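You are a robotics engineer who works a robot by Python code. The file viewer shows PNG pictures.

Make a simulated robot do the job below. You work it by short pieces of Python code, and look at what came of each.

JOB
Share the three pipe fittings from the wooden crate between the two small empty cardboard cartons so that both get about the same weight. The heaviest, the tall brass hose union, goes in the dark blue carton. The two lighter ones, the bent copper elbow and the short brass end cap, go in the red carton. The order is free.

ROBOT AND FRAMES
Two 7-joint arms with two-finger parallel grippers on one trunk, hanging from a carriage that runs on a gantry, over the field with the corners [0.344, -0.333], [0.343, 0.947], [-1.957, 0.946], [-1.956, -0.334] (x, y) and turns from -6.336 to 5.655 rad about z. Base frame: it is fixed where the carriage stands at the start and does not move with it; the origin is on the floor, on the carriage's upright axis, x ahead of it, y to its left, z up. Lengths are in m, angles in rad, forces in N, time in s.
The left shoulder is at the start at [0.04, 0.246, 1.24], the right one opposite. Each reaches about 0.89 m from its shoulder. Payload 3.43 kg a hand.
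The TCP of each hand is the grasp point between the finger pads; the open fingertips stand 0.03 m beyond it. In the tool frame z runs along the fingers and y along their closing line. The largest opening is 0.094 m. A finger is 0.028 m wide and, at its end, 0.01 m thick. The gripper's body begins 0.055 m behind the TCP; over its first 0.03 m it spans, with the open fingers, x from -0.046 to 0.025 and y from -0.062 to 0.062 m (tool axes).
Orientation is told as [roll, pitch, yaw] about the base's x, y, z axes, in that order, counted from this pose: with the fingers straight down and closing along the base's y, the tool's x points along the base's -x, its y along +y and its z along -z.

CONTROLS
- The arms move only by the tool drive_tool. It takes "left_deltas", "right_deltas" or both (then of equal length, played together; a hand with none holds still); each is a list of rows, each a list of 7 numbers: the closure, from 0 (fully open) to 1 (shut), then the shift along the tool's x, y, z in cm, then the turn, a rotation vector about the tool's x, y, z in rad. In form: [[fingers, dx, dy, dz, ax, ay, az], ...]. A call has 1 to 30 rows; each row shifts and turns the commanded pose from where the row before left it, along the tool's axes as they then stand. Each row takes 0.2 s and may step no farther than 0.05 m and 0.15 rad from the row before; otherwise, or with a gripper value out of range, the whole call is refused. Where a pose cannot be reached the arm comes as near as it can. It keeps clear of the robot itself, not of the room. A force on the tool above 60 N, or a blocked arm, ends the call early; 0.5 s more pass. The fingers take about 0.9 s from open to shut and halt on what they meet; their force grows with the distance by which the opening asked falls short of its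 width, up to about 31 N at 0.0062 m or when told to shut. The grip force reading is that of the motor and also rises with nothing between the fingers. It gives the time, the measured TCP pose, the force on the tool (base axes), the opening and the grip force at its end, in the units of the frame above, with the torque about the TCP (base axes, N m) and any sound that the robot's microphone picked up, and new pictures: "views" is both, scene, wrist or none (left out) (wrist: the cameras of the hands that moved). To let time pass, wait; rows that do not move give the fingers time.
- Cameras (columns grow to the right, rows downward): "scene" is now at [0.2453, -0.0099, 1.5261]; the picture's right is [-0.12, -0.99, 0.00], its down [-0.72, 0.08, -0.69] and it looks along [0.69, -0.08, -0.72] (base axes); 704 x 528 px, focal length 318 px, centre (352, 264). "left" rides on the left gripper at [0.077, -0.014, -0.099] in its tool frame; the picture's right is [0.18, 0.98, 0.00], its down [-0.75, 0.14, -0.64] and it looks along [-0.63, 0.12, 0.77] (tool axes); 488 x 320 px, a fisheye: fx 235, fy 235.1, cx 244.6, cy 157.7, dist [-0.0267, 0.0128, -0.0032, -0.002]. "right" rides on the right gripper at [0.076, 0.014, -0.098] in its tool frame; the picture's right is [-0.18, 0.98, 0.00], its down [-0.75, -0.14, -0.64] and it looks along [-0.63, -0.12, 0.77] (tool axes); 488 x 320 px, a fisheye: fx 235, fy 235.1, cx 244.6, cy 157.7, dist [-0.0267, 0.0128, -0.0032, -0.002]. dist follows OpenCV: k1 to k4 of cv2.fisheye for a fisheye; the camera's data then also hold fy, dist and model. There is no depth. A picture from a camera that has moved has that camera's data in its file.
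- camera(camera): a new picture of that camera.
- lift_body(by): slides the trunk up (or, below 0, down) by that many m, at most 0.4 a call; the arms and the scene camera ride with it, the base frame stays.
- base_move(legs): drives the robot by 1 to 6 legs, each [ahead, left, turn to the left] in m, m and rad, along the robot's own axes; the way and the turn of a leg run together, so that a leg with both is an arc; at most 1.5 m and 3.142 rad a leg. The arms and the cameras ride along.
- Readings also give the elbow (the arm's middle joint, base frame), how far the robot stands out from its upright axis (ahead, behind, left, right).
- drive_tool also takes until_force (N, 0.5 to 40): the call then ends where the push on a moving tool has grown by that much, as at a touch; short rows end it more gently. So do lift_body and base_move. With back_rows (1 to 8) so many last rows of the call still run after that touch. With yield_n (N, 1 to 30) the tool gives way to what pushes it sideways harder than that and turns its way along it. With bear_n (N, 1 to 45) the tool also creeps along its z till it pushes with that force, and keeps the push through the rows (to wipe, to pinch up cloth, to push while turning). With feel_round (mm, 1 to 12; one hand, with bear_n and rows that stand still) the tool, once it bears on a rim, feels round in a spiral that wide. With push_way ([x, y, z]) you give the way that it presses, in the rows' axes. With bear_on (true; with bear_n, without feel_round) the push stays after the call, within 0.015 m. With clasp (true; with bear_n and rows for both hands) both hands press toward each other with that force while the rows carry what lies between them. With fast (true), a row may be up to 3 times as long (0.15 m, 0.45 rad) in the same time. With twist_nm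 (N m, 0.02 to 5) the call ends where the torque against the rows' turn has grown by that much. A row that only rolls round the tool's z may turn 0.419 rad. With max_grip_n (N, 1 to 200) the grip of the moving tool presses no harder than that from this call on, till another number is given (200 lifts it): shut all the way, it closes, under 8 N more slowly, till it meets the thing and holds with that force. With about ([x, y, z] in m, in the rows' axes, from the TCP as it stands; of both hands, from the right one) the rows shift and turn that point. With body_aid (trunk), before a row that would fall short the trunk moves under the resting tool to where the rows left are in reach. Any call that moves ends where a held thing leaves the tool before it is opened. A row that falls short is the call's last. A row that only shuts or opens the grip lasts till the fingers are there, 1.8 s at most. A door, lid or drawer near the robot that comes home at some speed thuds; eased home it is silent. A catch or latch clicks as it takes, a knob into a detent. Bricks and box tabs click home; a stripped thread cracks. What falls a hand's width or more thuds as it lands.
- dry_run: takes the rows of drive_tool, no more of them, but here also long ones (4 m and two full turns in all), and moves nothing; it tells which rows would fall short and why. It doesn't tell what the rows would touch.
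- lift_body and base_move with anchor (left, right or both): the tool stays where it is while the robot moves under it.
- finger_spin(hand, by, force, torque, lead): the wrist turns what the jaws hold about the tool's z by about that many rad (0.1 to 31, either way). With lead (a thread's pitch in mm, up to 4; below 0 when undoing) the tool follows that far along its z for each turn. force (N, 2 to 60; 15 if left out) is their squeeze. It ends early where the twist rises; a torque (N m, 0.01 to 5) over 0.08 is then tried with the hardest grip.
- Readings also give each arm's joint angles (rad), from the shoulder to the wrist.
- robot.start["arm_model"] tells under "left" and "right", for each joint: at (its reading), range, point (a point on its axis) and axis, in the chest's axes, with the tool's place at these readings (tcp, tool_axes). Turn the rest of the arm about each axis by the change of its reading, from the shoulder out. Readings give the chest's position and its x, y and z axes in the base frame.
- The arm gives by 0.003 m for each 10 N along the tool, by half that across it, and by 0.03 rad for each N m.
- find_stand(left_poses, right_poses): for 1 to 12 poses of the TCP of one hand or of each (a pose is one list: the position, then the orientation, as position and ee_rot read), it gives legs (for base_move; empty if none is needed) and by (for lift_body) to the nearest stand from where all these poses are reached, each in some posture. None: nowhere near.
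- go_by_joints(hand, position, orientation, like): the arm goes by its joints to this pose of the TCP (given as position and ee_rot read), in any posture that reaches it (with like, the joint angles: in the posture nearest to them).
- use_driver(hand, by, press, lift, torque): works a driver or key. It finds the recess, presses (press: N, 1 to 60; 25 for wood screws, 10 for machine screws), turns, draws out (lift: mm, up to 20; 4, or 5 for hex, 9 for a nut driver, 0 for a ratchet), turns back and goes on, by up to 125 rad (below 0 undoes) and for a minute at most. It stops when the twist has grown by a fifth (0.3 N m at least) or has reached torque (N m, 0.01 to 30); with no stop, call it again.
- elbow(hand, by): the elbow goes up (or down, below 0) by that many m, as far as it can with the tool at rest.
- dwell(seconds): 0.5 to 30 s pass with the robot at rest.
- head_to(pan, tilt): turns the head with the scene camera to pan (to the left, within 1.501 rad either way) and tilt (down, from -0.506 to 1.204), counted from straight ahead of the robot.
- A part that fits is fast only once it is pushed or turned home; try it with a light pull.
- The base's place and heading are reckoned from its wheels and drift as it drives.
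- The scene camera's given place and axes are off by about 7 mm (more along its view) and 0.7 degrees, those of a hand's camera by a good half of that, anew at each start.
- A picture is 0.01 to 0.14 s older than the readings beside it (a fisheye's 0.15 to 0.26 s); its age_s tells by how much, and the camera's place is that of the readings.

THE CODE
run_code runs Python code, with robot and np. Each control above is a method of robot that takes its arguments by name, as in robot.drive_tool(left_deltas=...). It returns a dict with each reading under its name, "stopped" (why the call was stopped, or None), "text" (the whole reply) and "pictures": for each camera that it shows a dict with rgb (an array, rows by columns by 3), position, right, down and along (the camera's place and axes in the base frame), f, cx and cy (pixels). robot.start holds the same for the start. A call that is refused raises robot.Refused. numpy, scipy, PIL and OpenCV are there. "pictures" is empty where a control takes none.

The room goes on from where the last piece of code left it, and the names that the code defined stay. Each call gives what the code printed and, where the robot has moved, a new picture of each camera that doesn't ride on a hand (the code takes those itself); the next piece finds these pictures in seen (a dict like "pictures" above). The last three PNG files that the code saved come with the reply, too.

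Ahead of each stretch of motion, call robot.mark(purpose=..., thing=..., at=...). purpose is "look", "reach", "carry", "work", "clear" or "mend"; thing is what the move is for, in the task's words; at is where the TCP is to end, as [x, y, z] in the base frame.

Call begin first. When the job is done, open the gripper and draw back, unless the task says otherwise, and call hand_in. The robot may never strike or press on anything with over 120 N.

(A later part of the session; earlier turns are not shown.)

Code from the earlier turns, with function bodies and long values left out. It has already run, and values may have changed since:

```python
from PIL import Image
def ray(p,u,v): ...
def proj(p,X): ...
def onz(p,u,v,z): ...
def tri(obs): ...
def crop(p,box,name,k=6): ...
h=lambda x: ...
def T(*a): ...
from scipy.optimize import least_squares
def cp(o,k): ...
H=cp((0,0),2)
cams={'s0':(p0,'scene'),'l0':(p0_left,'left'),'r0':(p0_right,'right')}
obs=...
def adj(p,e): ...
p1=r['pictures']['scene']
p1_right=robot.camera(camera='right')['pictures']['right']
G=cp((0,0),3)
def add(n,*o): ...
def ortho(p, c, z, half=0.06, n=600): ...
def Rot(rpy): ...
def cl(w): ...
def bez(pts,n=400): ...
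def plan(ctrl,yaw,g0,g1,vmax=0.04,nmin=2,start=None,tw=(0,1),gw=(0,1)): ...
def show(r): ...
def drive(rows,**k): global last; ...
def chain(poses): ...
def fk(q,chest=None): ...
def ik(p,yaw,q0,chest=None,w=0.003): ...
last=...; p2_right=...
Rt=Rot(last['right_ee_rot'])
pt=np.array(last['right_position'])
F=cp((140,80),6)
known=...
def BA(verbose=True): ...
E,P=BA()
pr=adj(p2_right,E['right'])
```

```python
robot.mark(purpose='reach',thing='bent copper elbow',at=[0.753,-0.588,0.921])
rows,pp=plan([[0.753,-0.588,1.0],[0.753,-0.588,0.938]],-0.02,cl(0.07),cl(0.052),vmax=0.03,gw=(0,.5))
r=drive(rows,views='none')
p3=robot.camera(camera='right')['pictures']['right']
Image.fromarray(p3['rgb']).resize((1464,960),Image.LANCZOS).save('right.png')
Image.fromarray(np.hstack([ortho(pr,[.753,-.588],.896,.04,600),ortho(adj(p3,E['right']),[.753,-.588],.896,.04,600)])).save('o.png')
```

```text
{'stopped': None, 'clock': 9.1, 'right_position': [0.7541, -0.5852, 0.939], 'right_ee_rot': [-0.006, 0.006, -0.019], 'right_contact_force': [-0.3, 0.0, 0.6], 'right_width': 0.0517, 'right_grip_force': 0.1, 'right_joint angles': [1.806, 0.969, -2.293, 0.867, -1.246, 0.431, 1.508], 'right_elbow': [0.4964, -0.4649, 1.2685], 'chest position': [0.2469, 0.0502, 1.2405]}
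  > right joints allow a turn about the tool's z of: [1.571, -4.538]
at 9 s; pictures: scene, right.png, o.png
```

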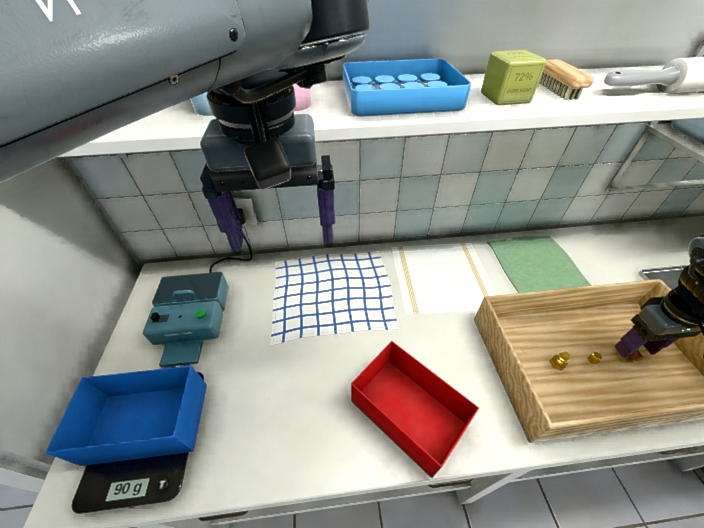

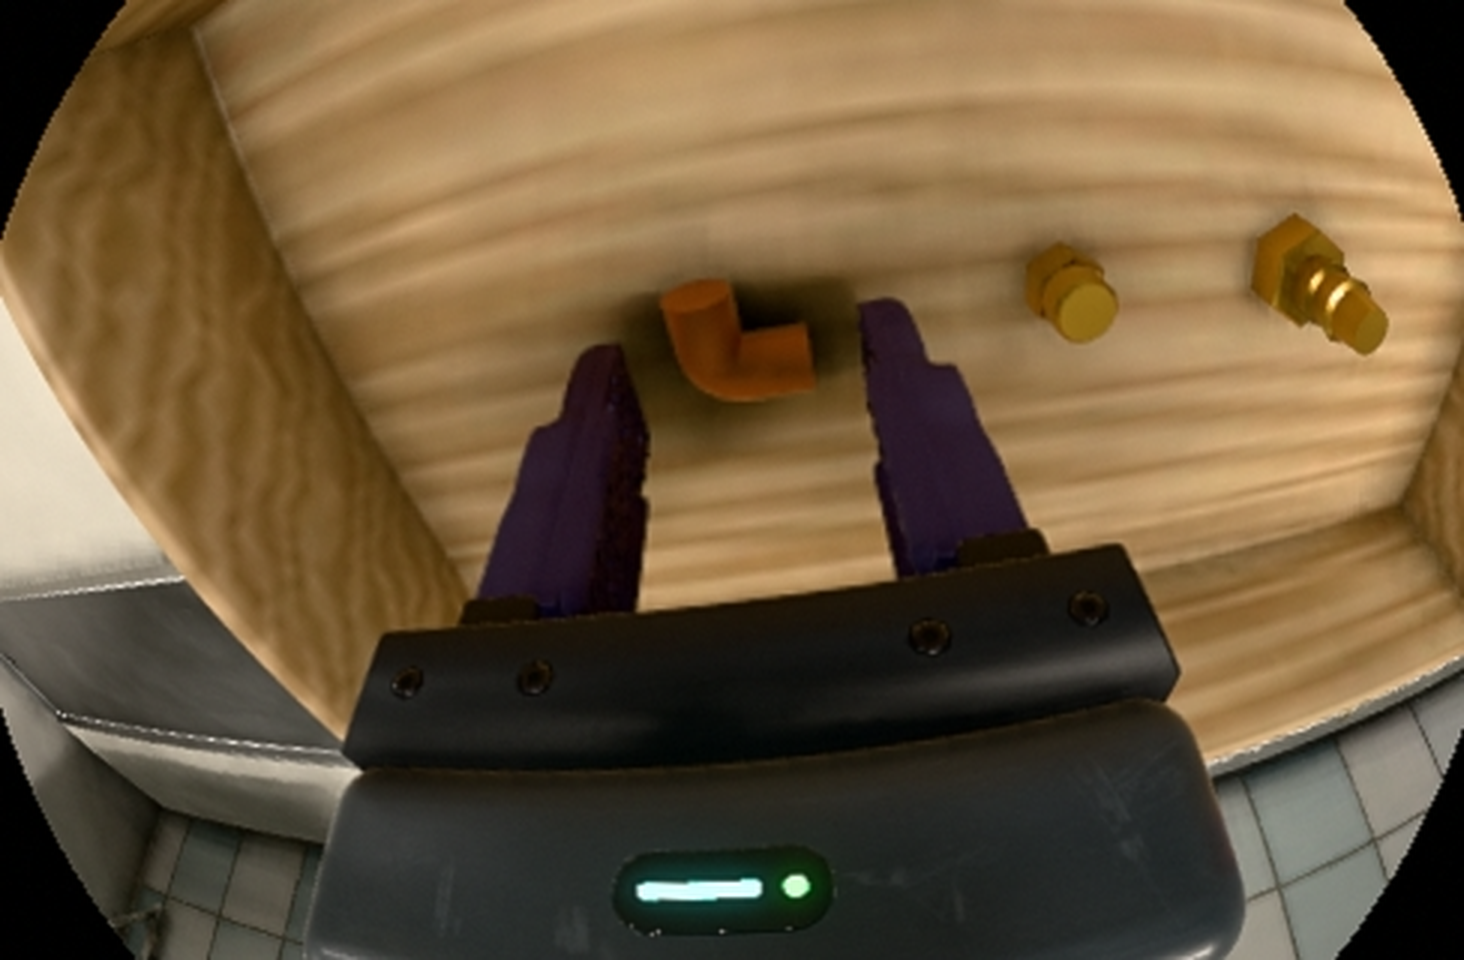

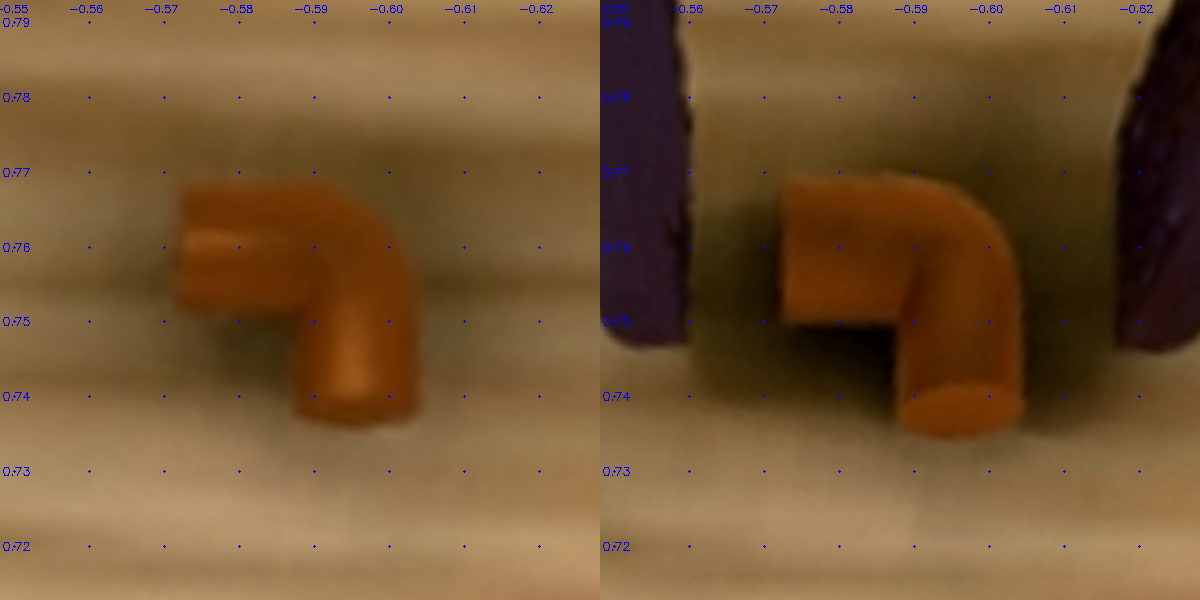

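```python
rows,pp=plan([[0.753,-0.588,0.921]],-0.015,cl(0.052),cl(0.052),vmax=0.008)
r=drive(rows,until_force=5,views='none')
r=drive([[1,0,0,0,0,0,0]],views='none')
p4=robot.camera(camera='right')['pictures']['right']
Image.fromarray(p4['rgb']).resize((1464,960),Image.LANCZOS).save('right.png')
rc=np.mean([P[k] for k in ['red_n_t','red_r_t','red_f_t','red_l_t']],0);ax=(P['red_l_t']+P['red_f_t']-P['red_n_t']-P['red_r_t'])/2
print(rc,ax,np.linalg.norm(ax),np.linalg.norm(P['red_n_t']-P['red_r_t']))
```

```text
{'stopped': None, 'clock': 10.2, 'right_position': [0.7537, -0.59, 0.9189], 'right_ee_rot': [0.005, -0.005, -0.012], 'right_contact_force': [0.8, -0.7, -0.3], 'right_width': 0.0517, 'right_grip_force': 0.0, 'right_joint angles': [1.754, 0.97, -2.281, 0.843, -1.197, 0.445, 1.499], 'right_elbow': [0.4963, -0.4613, 1.2613], 'chest position': [0.247, 0.0503, 1.2404]}
  > right joints allow a turn about the tool's z of: [1.745, -4.538]
{'stopped': None, 'clock': 11.4, 'right_position': [0.7539, -0.59, 0.9191], 'right_ee_rot': [0.003, -0.005, -0.012], 'right_contact_force': [0.3, 1.2, 0.8], 'right_width': 0.0303, 'right_grip_force': 30.9, 'right_joint angles': [1.756, 0.97, -2.281, 0.845, -1.197, 0.445, 1.499], 'right_elbow': [0.4963, -0.4613, 1.2613], 'chest position': [0.247, 0.0502, 1.2404]}
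  > right joints allow a turn about the tool's z of: [1.745, -4.538]
[ 0.69556146 -0.08888033  0.95987717] [ 0.14373205  0.12036499 -0.00133584] 0.18747911849539312 0.11688412062795052
at 11 s; pictures: scene, right.png
```

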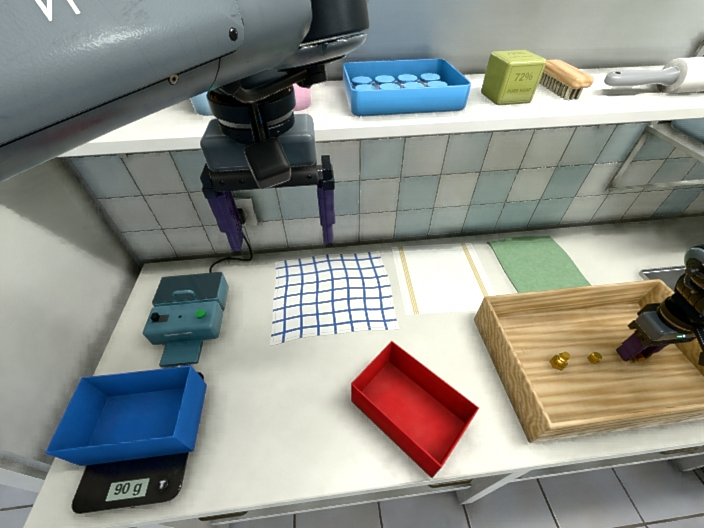

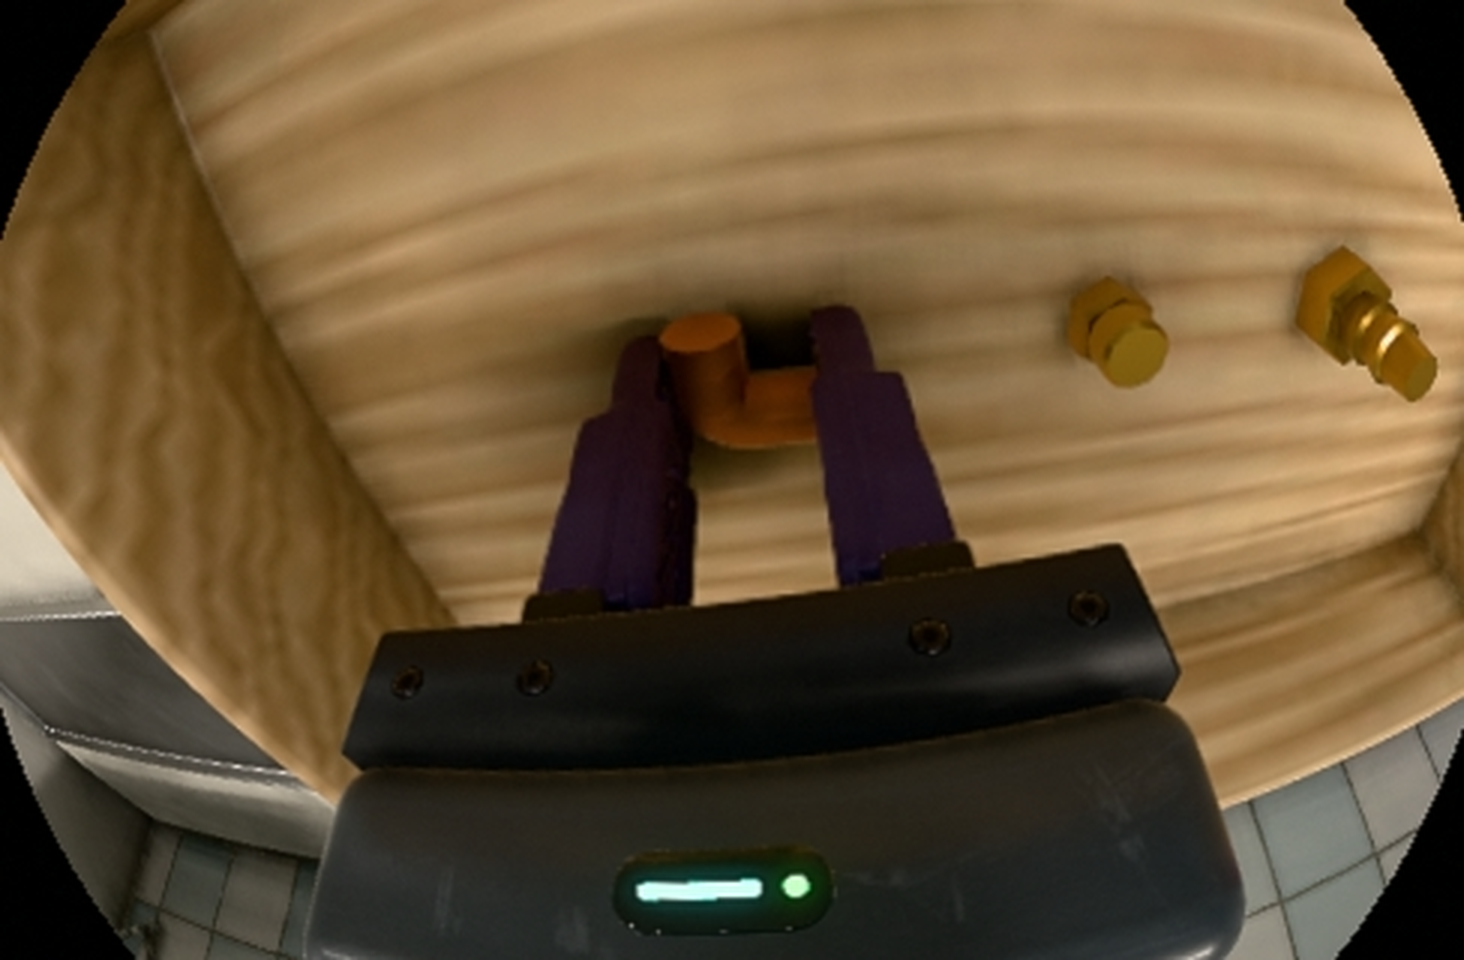

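```python
_bez=bez
def fillet(pts,rad=0.09):
    pts=[np.array(p,float) for p in pts];out=[pts[0][None]]
    for i in range(1,len(pts)-1):
        a,b,c=pts[i-1:i+2];la=np.linalg.norm(b-a);lc=np.linalg.norm(c-b)
        ra=min(rad,la*(0.9 if i==1 else .5));rb=min(rad,lc*(0.9 if i==len(pts)-2 else .5))
        out.append(_bez([b+(a-b)*ra/la,b,b+(c-b)*rb/lc],60))
    return np.vstack(out+[pts[-1][None]])
bez=fillet
cmd=([0.7528,-0.590,0.9195],[0.003,-0.004,-0.013])
def go(ctrl,yaw,g0,g1,vmax=0.04,tw=(0,1),gw=(0,1),dry=True,**k):
    global cmd
    rows,pp=plan(ctrl,yaw,g0,g1,vmax=vmax,start=cmd,tw=tw,gw=gw)
    if dry:
        t=robot.dry_run(right_deltas=rows)['text']
        if 'every row is in reach' not in t: raise RuntimeError(t)
    r=drive(rows,views='none',**k)
    cmd=(list(ctrl[-1]),[0,0,yaw]) if not r['stopped'] else (r['right_position'],r['right_ee_rot'])
    return r
def pic(name='right.png'):
    p=robot.camera(camera='right')['pictures']['right'];Image.fromarray(p['rgb']).resize((1464,960),Image.LANCZOS).save(name);return p
u=ax[:2]/np.linalg.norm(ax[:2]);te=rc[:2]+0.03*u;tc=rc[:2]-0.028*u
ctrl=[[0.753,-0.59,1.05],[*te,1.05],[*te,0.935]]
print(plan(ctrl,0.1,1,1,vmax=0.048,start=cmd)[1].round(3))
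robot.mark(purpose='carry',thing='bent copper elbow',at=[float(te[0]),float(te[1]),0.913])
r=go(ctrl,0.1,1,1,vmax=0.048,tw=(.15,.8))
p5=pic()
```

```text
[[ 0.753 -0.59   0.929]
 [ 0.753 -0.59   0.948]
 [ 0.753 -0.589  0.977]
 [ 0.752 -0.578  1.014]
 [ 0.75  -0.544  1.043]
 [ 0.747 -0.499  1.05 ]
 [ 0.744 -0.453  1.05 ]
 [ 0.741 -0.407  1.05 ]
 [ 0.738 -0.361  1.05 ]
 [ 0.735 -0.315  1.05 ]
 [ 0.732 -0.269  1.05 ]
 [ 0.729 -0.223  1.05 ]
 [ 0.726 -0.177  1.05 ]
 [ 0.723 -0.131  1.047]
 [ 0.72  -0.091  1.026]
 [ 0.719 -0.073  0.992]
 [ 0.719 -0.07   0.964]
 [ 0.719 -0.07   0.944]
 [ 0.719 -0.07   0.935]]
{'stopped': None, 'clock': 15.8, 'right_position': [0.7164, -0.0695, 0.9348], 'right_ee_rot': [-0.004, 0.0, 0.098], 'right_contact_force': [-0.2, -0.4, -0.8], 'right_width': 0.0303, 'right_grip_force': 31.0, 'right_joint angles': [1.833, 0.414, -2.046, 1.791, -1.166, 0.155, 2.82], 'right_elbow': [0.5972, -0.308, 1.3097], 'chest position': [0.2458, 0.0501, 1.2395]}
  > right joints allow a turn about the tool's z of: [0.175, -5.934]
at 16 s; pictures: scene, right.png
```

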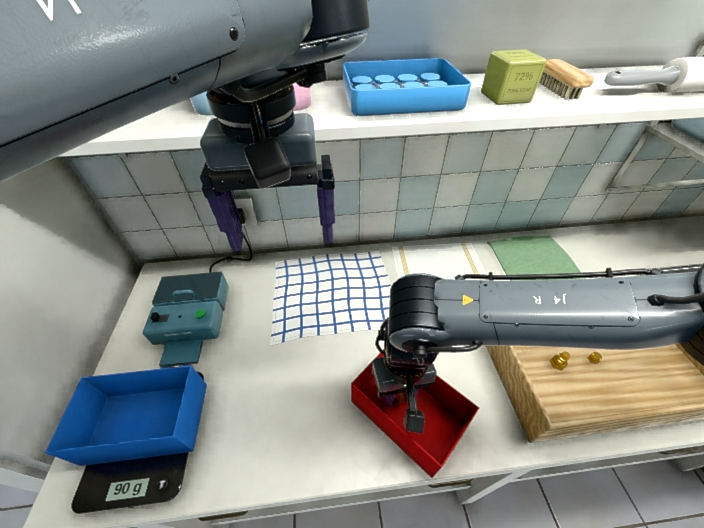

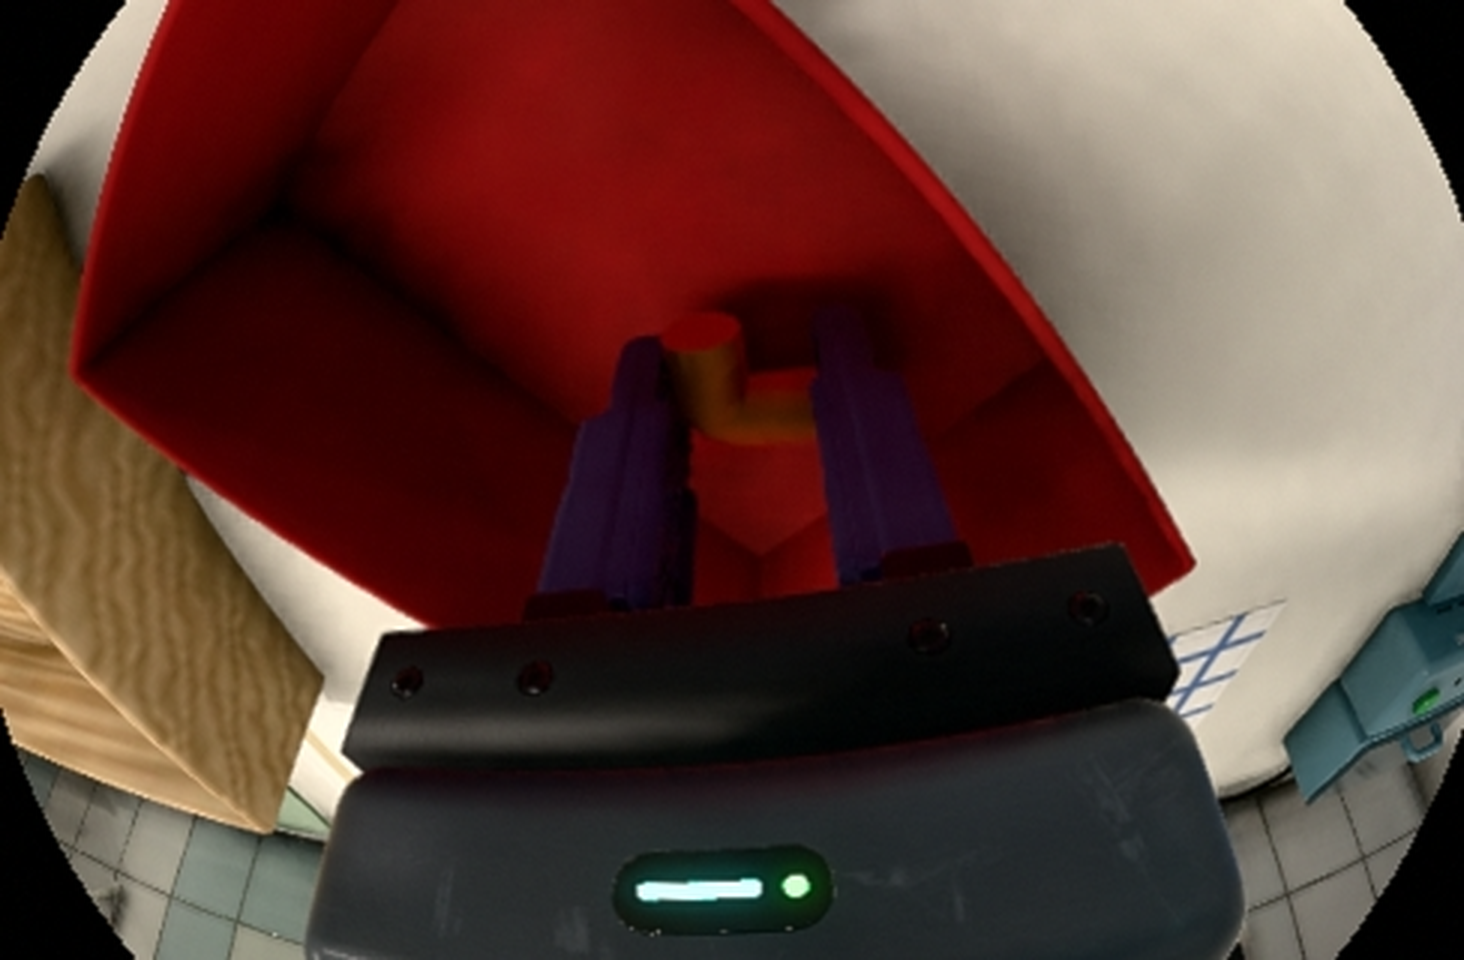

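```python
pa=adj(p5,E['right'])
print(tri([(pa,*G(72,376)),(adj(p1,E['scene']),*H(958,815)),(adj(p1_right,E['right']),*G(833,316))]))
print(tri([(pa,*G(1196,566)),(adj(p1,E['scene']),*H(702,767)),(adj(p1_right,E['right']),*G(1111,361))]))
r=drive([[1,0,0,.5,0,0,0]]*3+[[1,0,0,.2,0,0,0]]*6,until_force=3,views='none')
p6=pic()
```

```text
(array([ 0.6626, -0.1946,  0.9595]), [0.0013, 0.0008, 0.0013])
(array([0.7271, 0.0169, 0.9618]), [0.0005, 0.0011, 0.0014])
{'stopped': "stopped in row 8 (right hand): the force on the tool changed by as much as was asked; the commanded pose now lies on the row's line, as far along as the tool got", 'clock': 17.8, 'right_position': [0.7172, -0.0689, 0.916], 'right_ee_rot': [-0.004, 0.0, 0.098], 'right_contact_force': [1.2, -0.5, -0.9], 'right_width': 0.0303, 'right_grip_force': 31.0, 'right_joint angles': [1.791, 0.405, -2.056, 1.766, -1.147, 0.124, 2.806], 'right_elbow': [0.6021, -0.3069, 1.2956], 'chest position': [0.2458, 0.05, 1.2395]}
  > right joints allow a turn about the tool's z of: [0.175, -5.934]
  > stopped in row 8 (right hand): the force on the tool changed by as much as was asked; the commanded pose now lies on the row's line, as far along as the tool got
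at 18 s; pictures: scene, right.png
```

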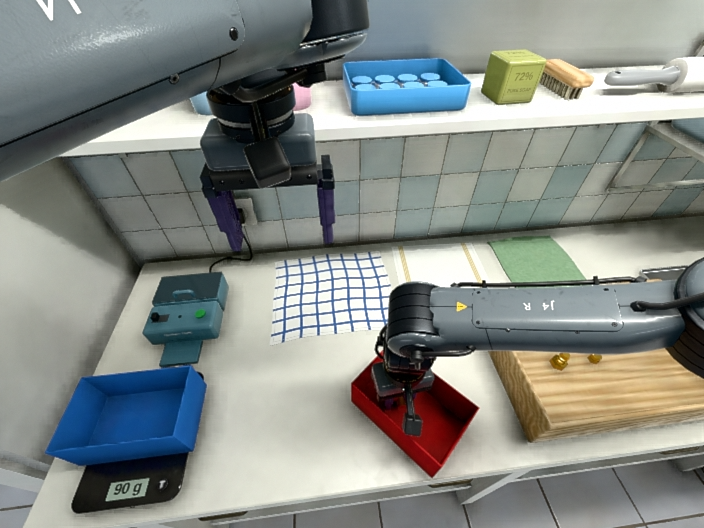

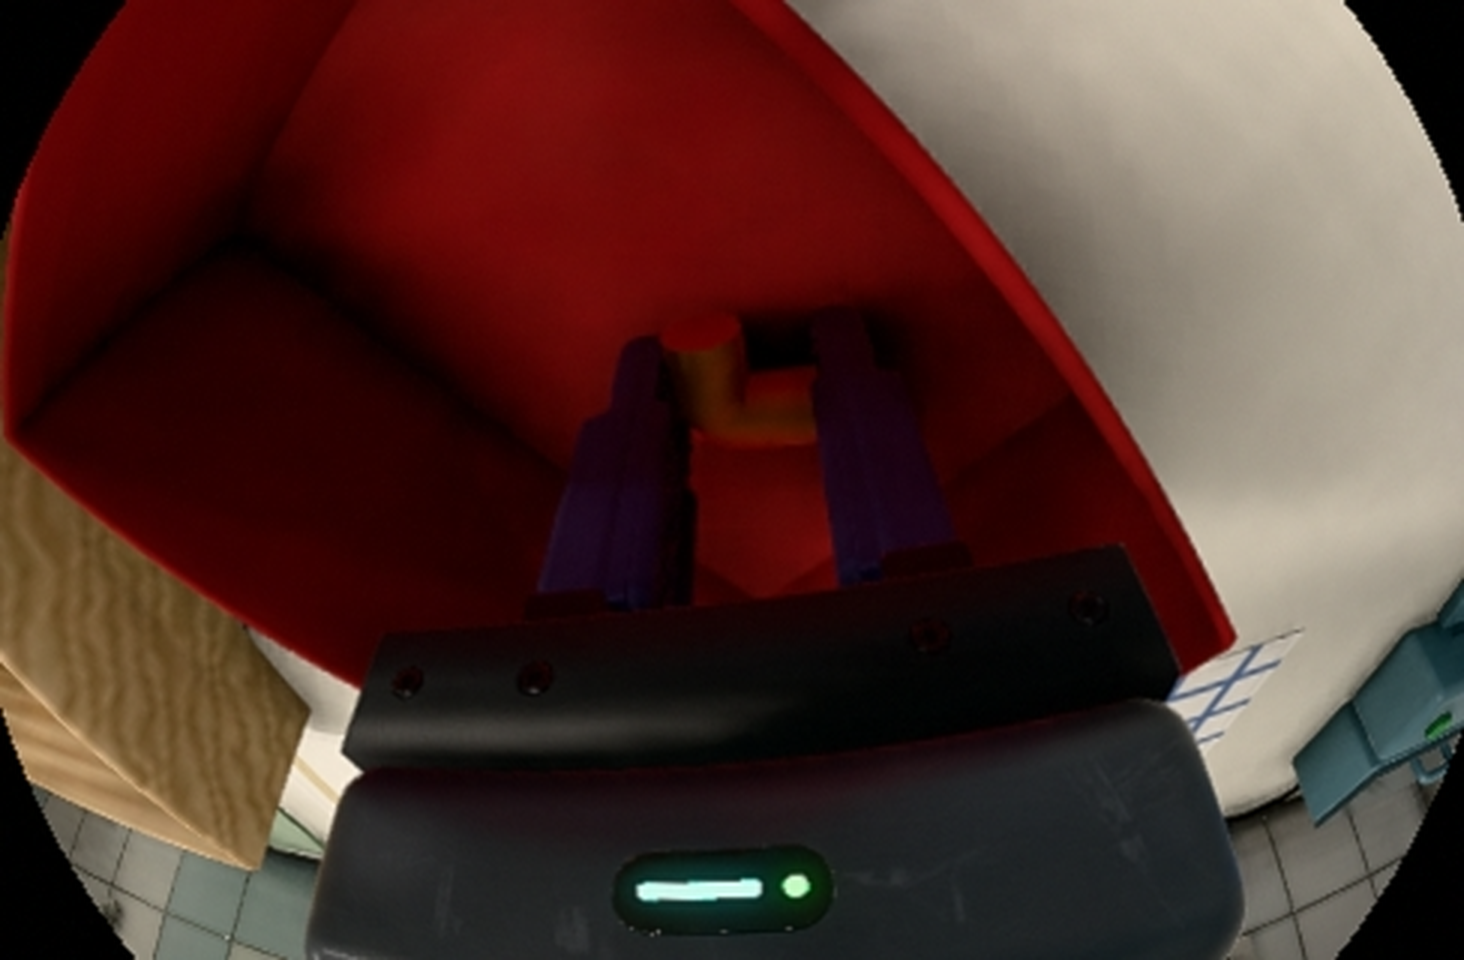

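```python
Z=cp((200,30),7);a3=adj(p3,E['right']);a4=adj(p4,E['right'])
capt=tri([(pr,*Z(779,255)),(a3,*G(1086,313)),(a4,*G(1136,356))]);unt=tri([(pr,*Z(1278,266)),(a3,*G(1371,331)),(a4,*G(1423,381))])
print(capt,unt)
assert np.linalg.norm(capt[0][:2]-[.752,-.5036])<0.004
cx,cy=map(float,capt[0][:2])
robot.mark(purpose='clear',thing='bent copper elbow',at=[float(te[0]),float(te[1]),0.916])
r=drive([[cl(0.043),0,0,0,0,0,0]],views='none')
assert r['right_width']>0.038
cmd=([*te,0.916],[0,0,0.1])
robot.mark(purpose='reach',thing='short brass end cap',at=[cx,cy,0.92])
r=go([[*te,1.05],[cx,cy,1.05],[cx,cy,0.942]],-0.015,cl(0.043),cl(0.043),vmax=0.048,tw=(.2,.8))
p7=pic()
Image.fromarray(np.hstack([ortho(a4,[cx,cy],capt[0][2],.04,600),ortho(adj(p7,E['right']),[cx,cy],capt[0][2],.04,600)])).save('o.png')
```

```text
(array([ 0.7539, -0.5032,  0.9011]), [0.0001, 0.0008, 0.0007]) (array([ 0.7522, -0.4234,  0.9256]), [0.0003, 0.0008, 0.0005])
{'stopped': None, 'clock': 18.5, 'right_position': [0.7165, -0.0695, 0.9165], 'right_ee_rot': [-0.004, 0.0, 0.098], 'right_contact_force': [0.4, 0.2, 0.1], 'right_width': 0.0427, 'right_grip_force': 0.0, 'right_joint angles': [1.791, 0.408, -2.058, 1.766, -1.147, 0.122, 2.805], 'right_elbow': [0.6047, -0.3061, 1.2944], 'chest position': [0.2458, 0.05, 1.2395]}
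  > right joints allow a turn about the tool's z of: [0.175, -5.934]
{'stopped': None, 'clock': 22.1, 'right_position': [0.7516, -0.5027, 0.9422], 'right_ee_rot': [-0.002, 0.003, -0.014], 'right_contact_force': [-0.4, -0.2, 0.4], 'right_width': 0.0427, 'right_grip_force': 0.1, 'right_joint angles': [1.936, 1.031, -2.304, 1.255, -1.229, 0.298, 1.789], 'right_elbow': [0.4741, -0.4759, 1.2887], 'chest position': [0.2465, 0.0493, 1.2401]}
  > right joints allow a turn about the tool's z of: [1.222, -4.887]
at 22 s; pictures: scene, right.png, o.png
```

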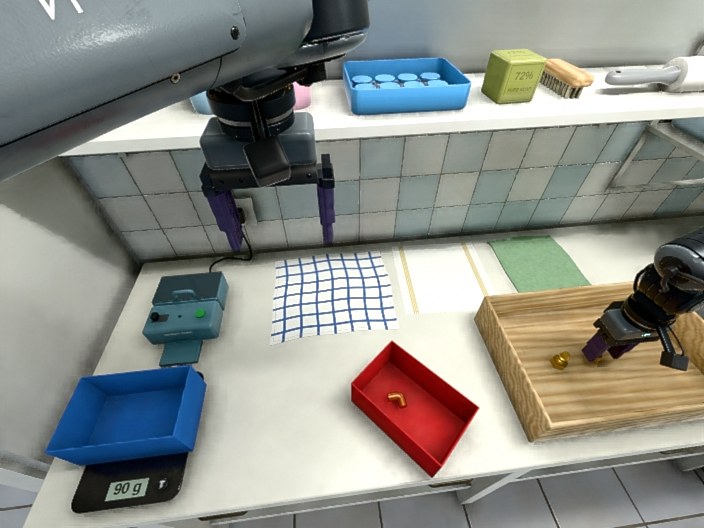

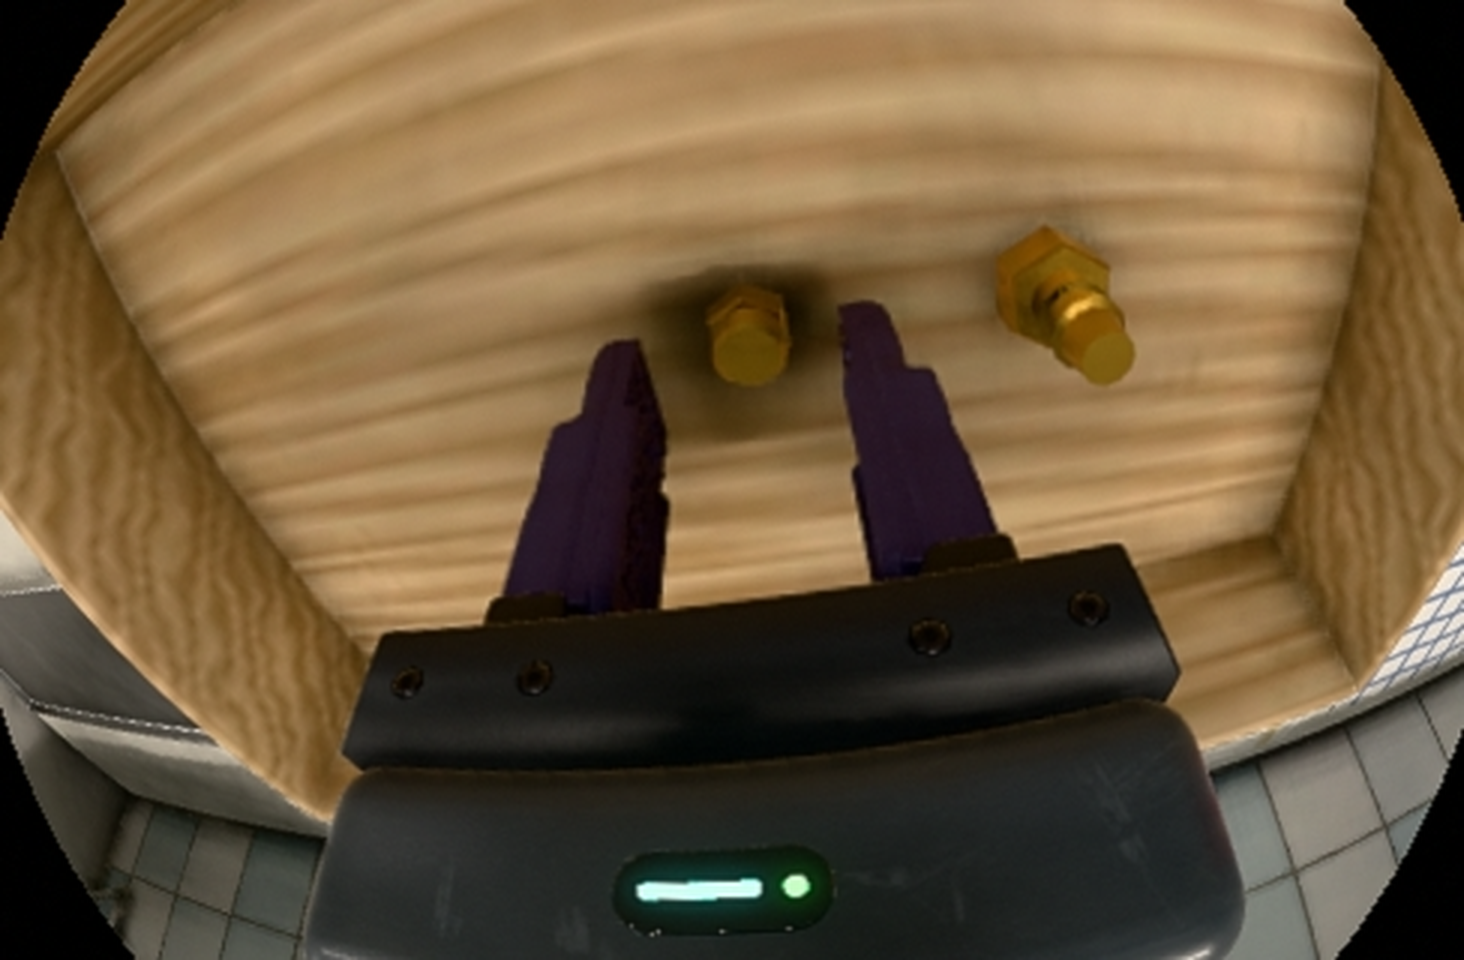

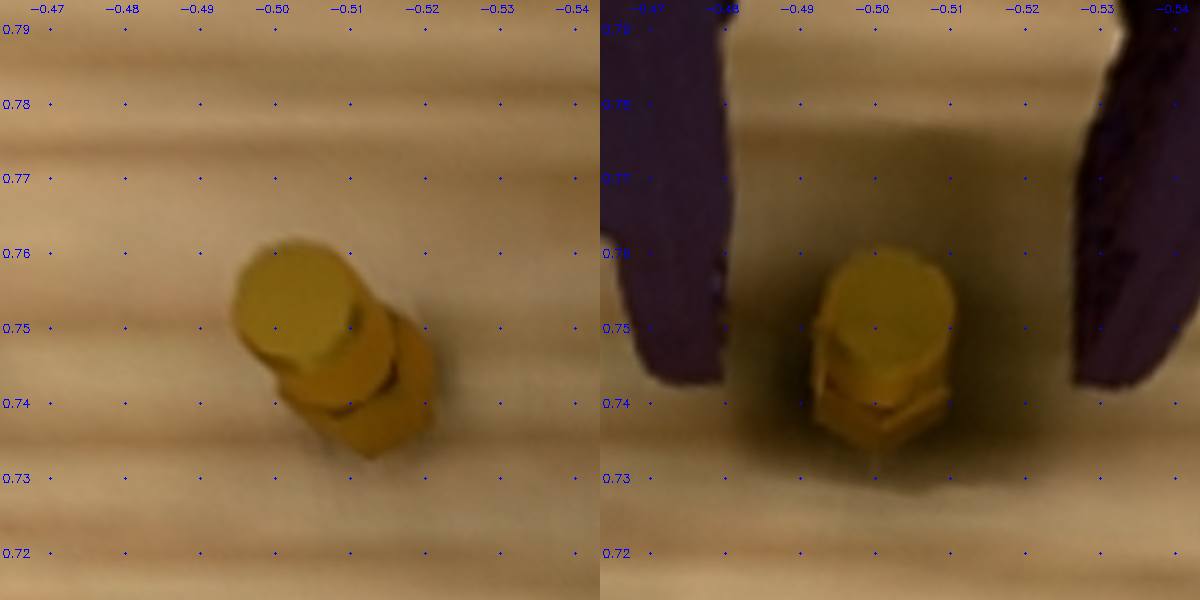

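```python
r=go([[0.7545,-0.5028,0.9195]],-0.015,cl(0.043),cl(0.043),vmax=0.008,until_force=5)
r=drive([[1,0,0,0,0,0,0]],views='none')
p8=pic('grip.png')
assert 0.012<r['right_width']<0.022
robot.mark(purpose='carry',thing='short brass end cap',at=[float(tc[0]),float(tc[1]),0.916])
r=go([[0.7545,-0.5028,1.05],[tc[0]+.001,tc[1],1.05],[tc[0]+.001,tc[1],0.926]],0.1,1,1,vmax=0.048,tw=(.2,.8))
p9=pic()
```

```text
{'stopped': None, 'clock': 23.5, 'right_position': [0.7521, -0.5035, 0.9192], 'right_ee_rot': [-0.002, 0.001, -0.014], 'right_contact_force': [-0.3, 0.8, 0.0], 'right_width': 0.0427, 'right_grip_force': 0.1, 'right_joint angles': [1.833, 1.037, -2.222, 1.222, -1.213, 0.264, 1.772], 'right_elbow': [0.4799, -0.4765, 1.2718], 'chest position': [0.2473, 0.0492, 1.2406]}
  > right joints allow a turn about the tool's z of: [1.222, -4.887]
{'stopped': None, 'clock': 24.5, 'right_position': [0.7522, -0.5036, 0.9192], 'right_ee_rot': [-0.002, 0.001, -0.014], 'right_contact_force': [0.6, -1.4, 0.4], 'right_width': 0.0205, 'right_grip_force': 30.4, 'right_joint angles': [1.833, 1.037, -2.222, 1.222, -1.211, 0.264, 1.772], 'right_elbow': [0.4799, -0.4765, 1.2718], 'chest position': [0.2474, 0.0492, 1.2406]}
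  > right joints allow a turn about the tool's z of: [1.222, -4.887]
{'stopped': 'stopped in row 6 (right hand): the held thing left the tool; the commanded pose is now the measured one', 'clock': 26.0, 'right_position': [0.7386, -0.4379, 1.0493], 'right_ee_rot': [-0.008, 0.002, -0.005], 'right_contact_force': [-0.1, 0.5, -0.1], 'right_width': 0.0, 'right_grip_force': 21.9, 'right_joint angles': [2.183, 1.045, -2.25, 1.496, -1.464, 0.297, 1.936], 'right_elbow': [0.4524, -0.4804, 1.3332], 'chest position': [0.2479, 0.0499, 1.2401]}
  > right joints allow a turn about the tool's z of: [1.047, -4.887]
  > stopped in row 6 (right hand): the held thing left the tool; the commanded pose is now the measured one
at 26 s; pictures: scene, grip.png, right.png
```

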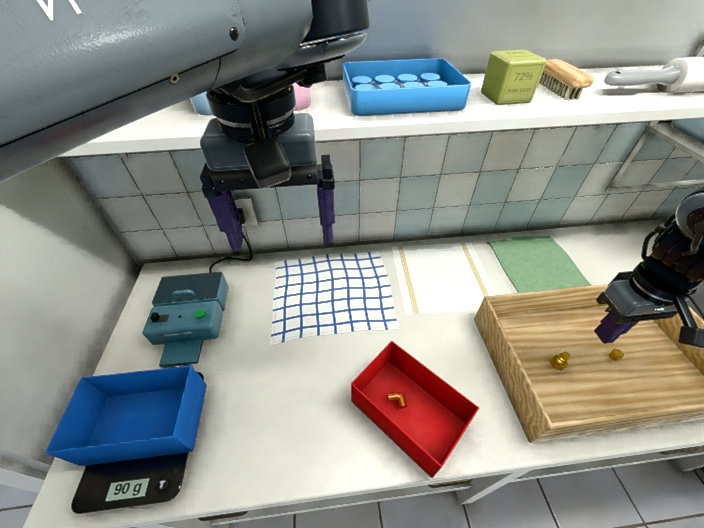

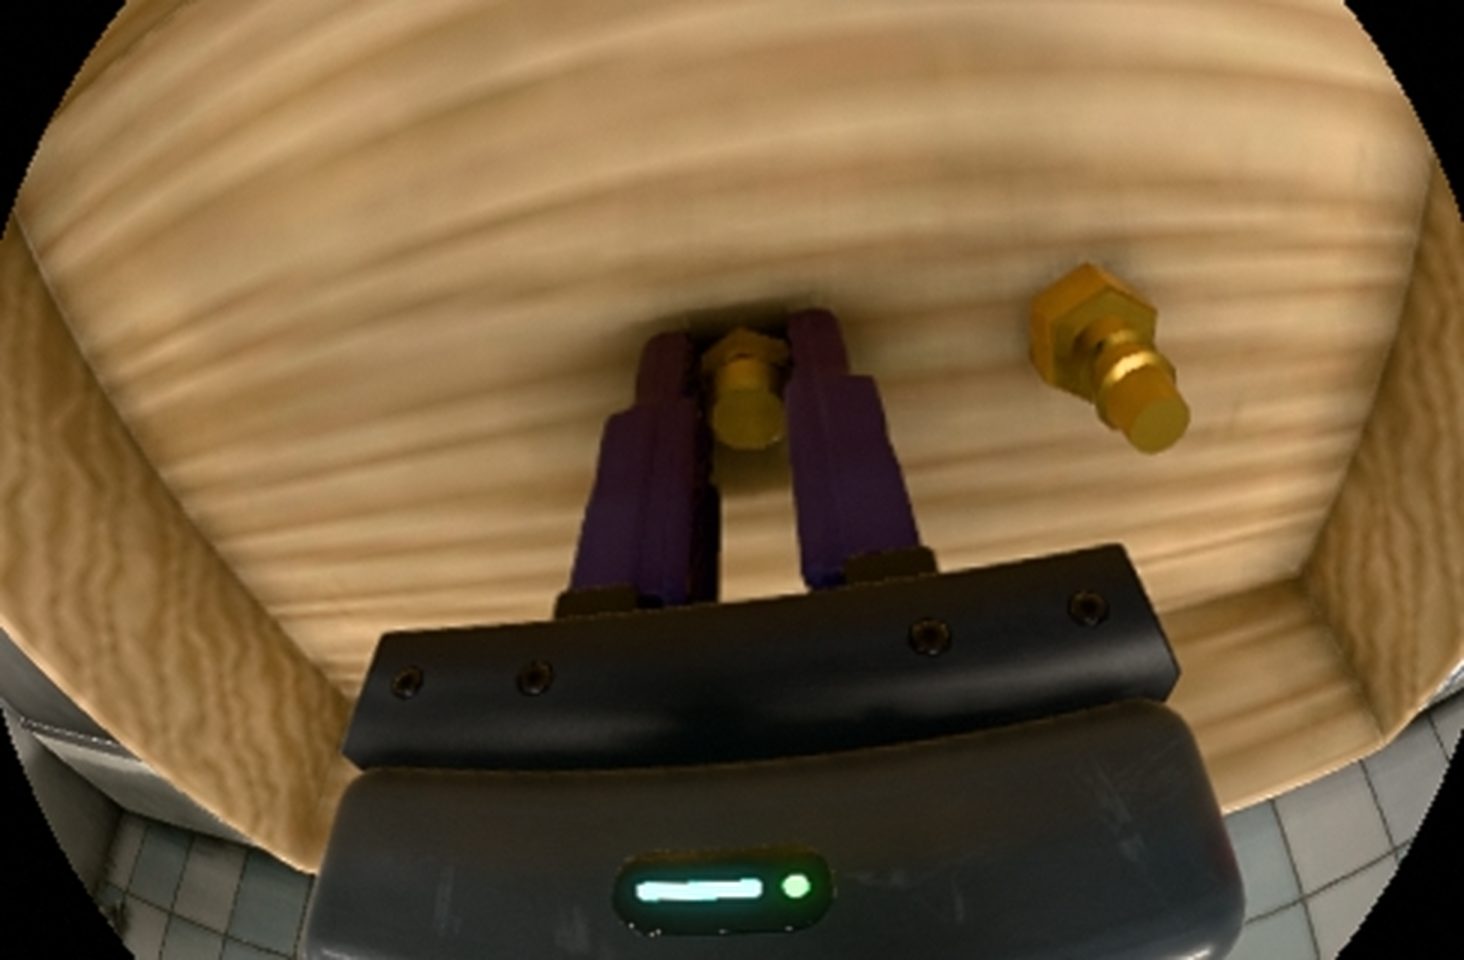

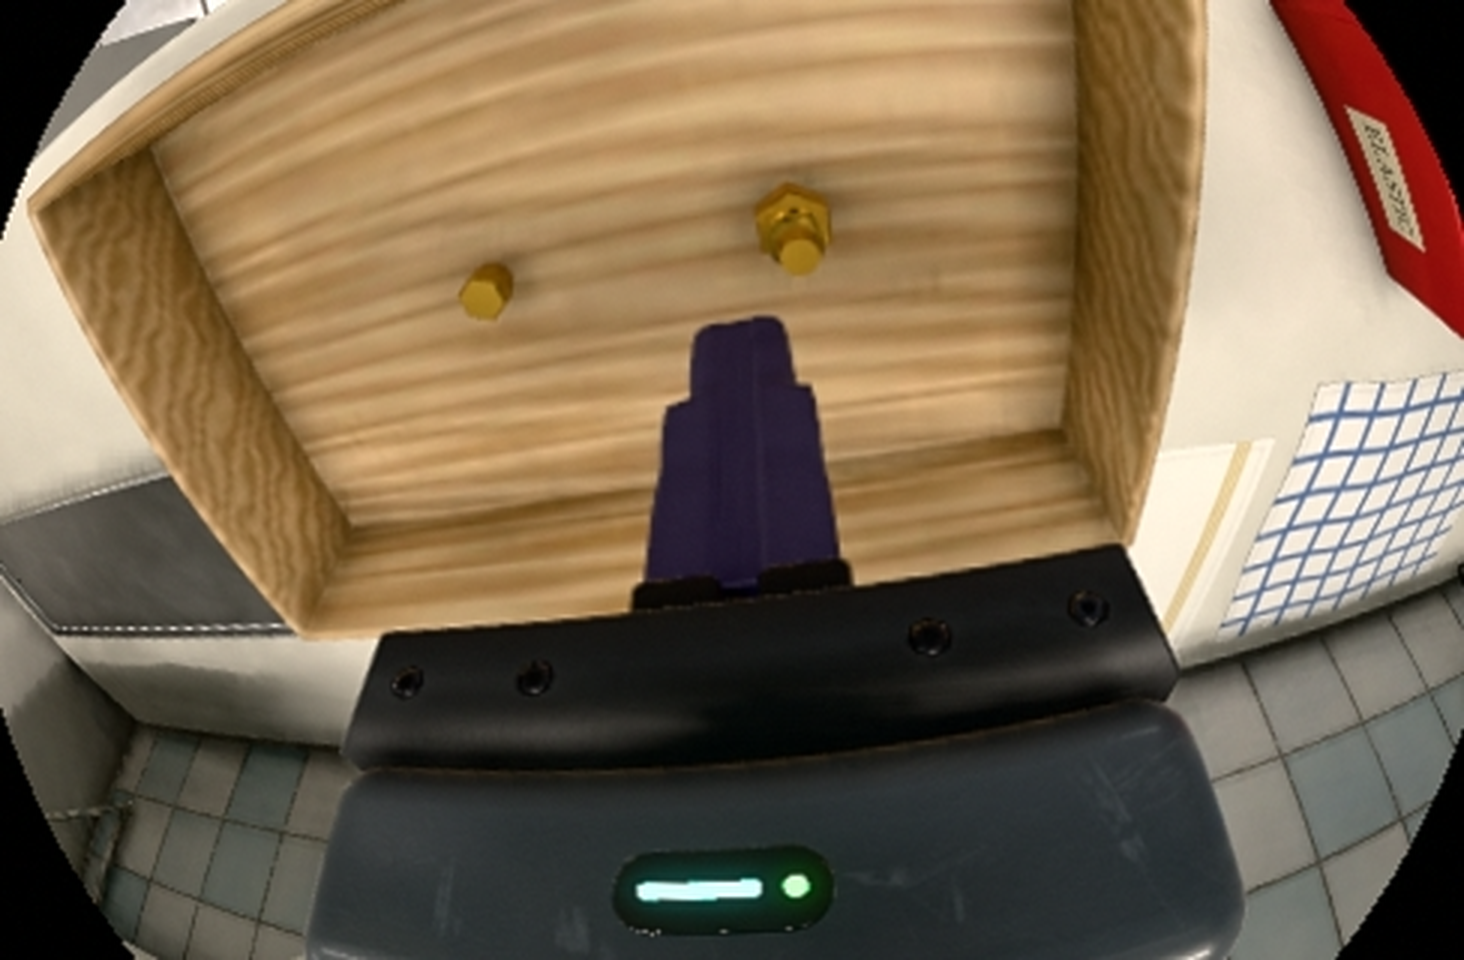

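```python
a7=adj(p7,E['right']);a8=adj(p8,E['right']);a9=adj(p9,E['right'])
print('union bottom corner',tri([(pr,*Z(1173,109)),(a3,*G(1295,211)),(a4,*G(1343,245)),(a7,*G(1046,224)),(a8,*G(1088,261)),(a9,*G(788,180))]))
print('cap bottom corner',tri([(pr,*Z(748,162)),(a3,*G(1060,241)),(a4,*G(1107,276)),(a7,*G(745,283))]))
print('cap top',tri([(pr,*Z(779,255)),(a3,*G(1086,313)),(a4,*G(1136,356)),(a7,*G(751,356))]), 'in grip',onz(a8,*G(748,419),.901))
print('floor corner',tri([(pr,*G(357,12)),(a3,*G(194,28)),(a4,*G(150,32)),(a7,*G(55,150)),(a9,*G(151,146))]))
c9=onz(a9,*G(482,298),0.901);print(c9)
Image.fromarray(ortho(a9,c9,.901,.025,700)).save('o.png')
crop(p8,(200,90,300,170),'a.png',12)
crop(p9,(140,75,185,120),'b.png',16)
```

```text
union bottom corner (array([ 0.7372, -0.4216,  0.8828]), [0.0, 0.0005, 0.0006, 0.0008, 0.002, 0.0009])
cap bottom corner (array([ 0.7442, -0.5014,  0.8789]), [0.0007, 0.0008, 0.0007, 0.0007])
cap top (array([ 0.7549, -0.502 ,  0.8986]), [0.0005, 0.0011, 0.0006, 0.0009]) in grip [ 0.75726402 -0.50504181  0.901     ]
floor corner (array([ 0.6271, -0.7087,  0.8798]), [0.0014, 0.001, 0.0011, 0.0013, 0.0004])
[ 0.75300593 -0.55025526  0.901     ]
at 26 s; pictures: o.png, a.png, b.png
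```

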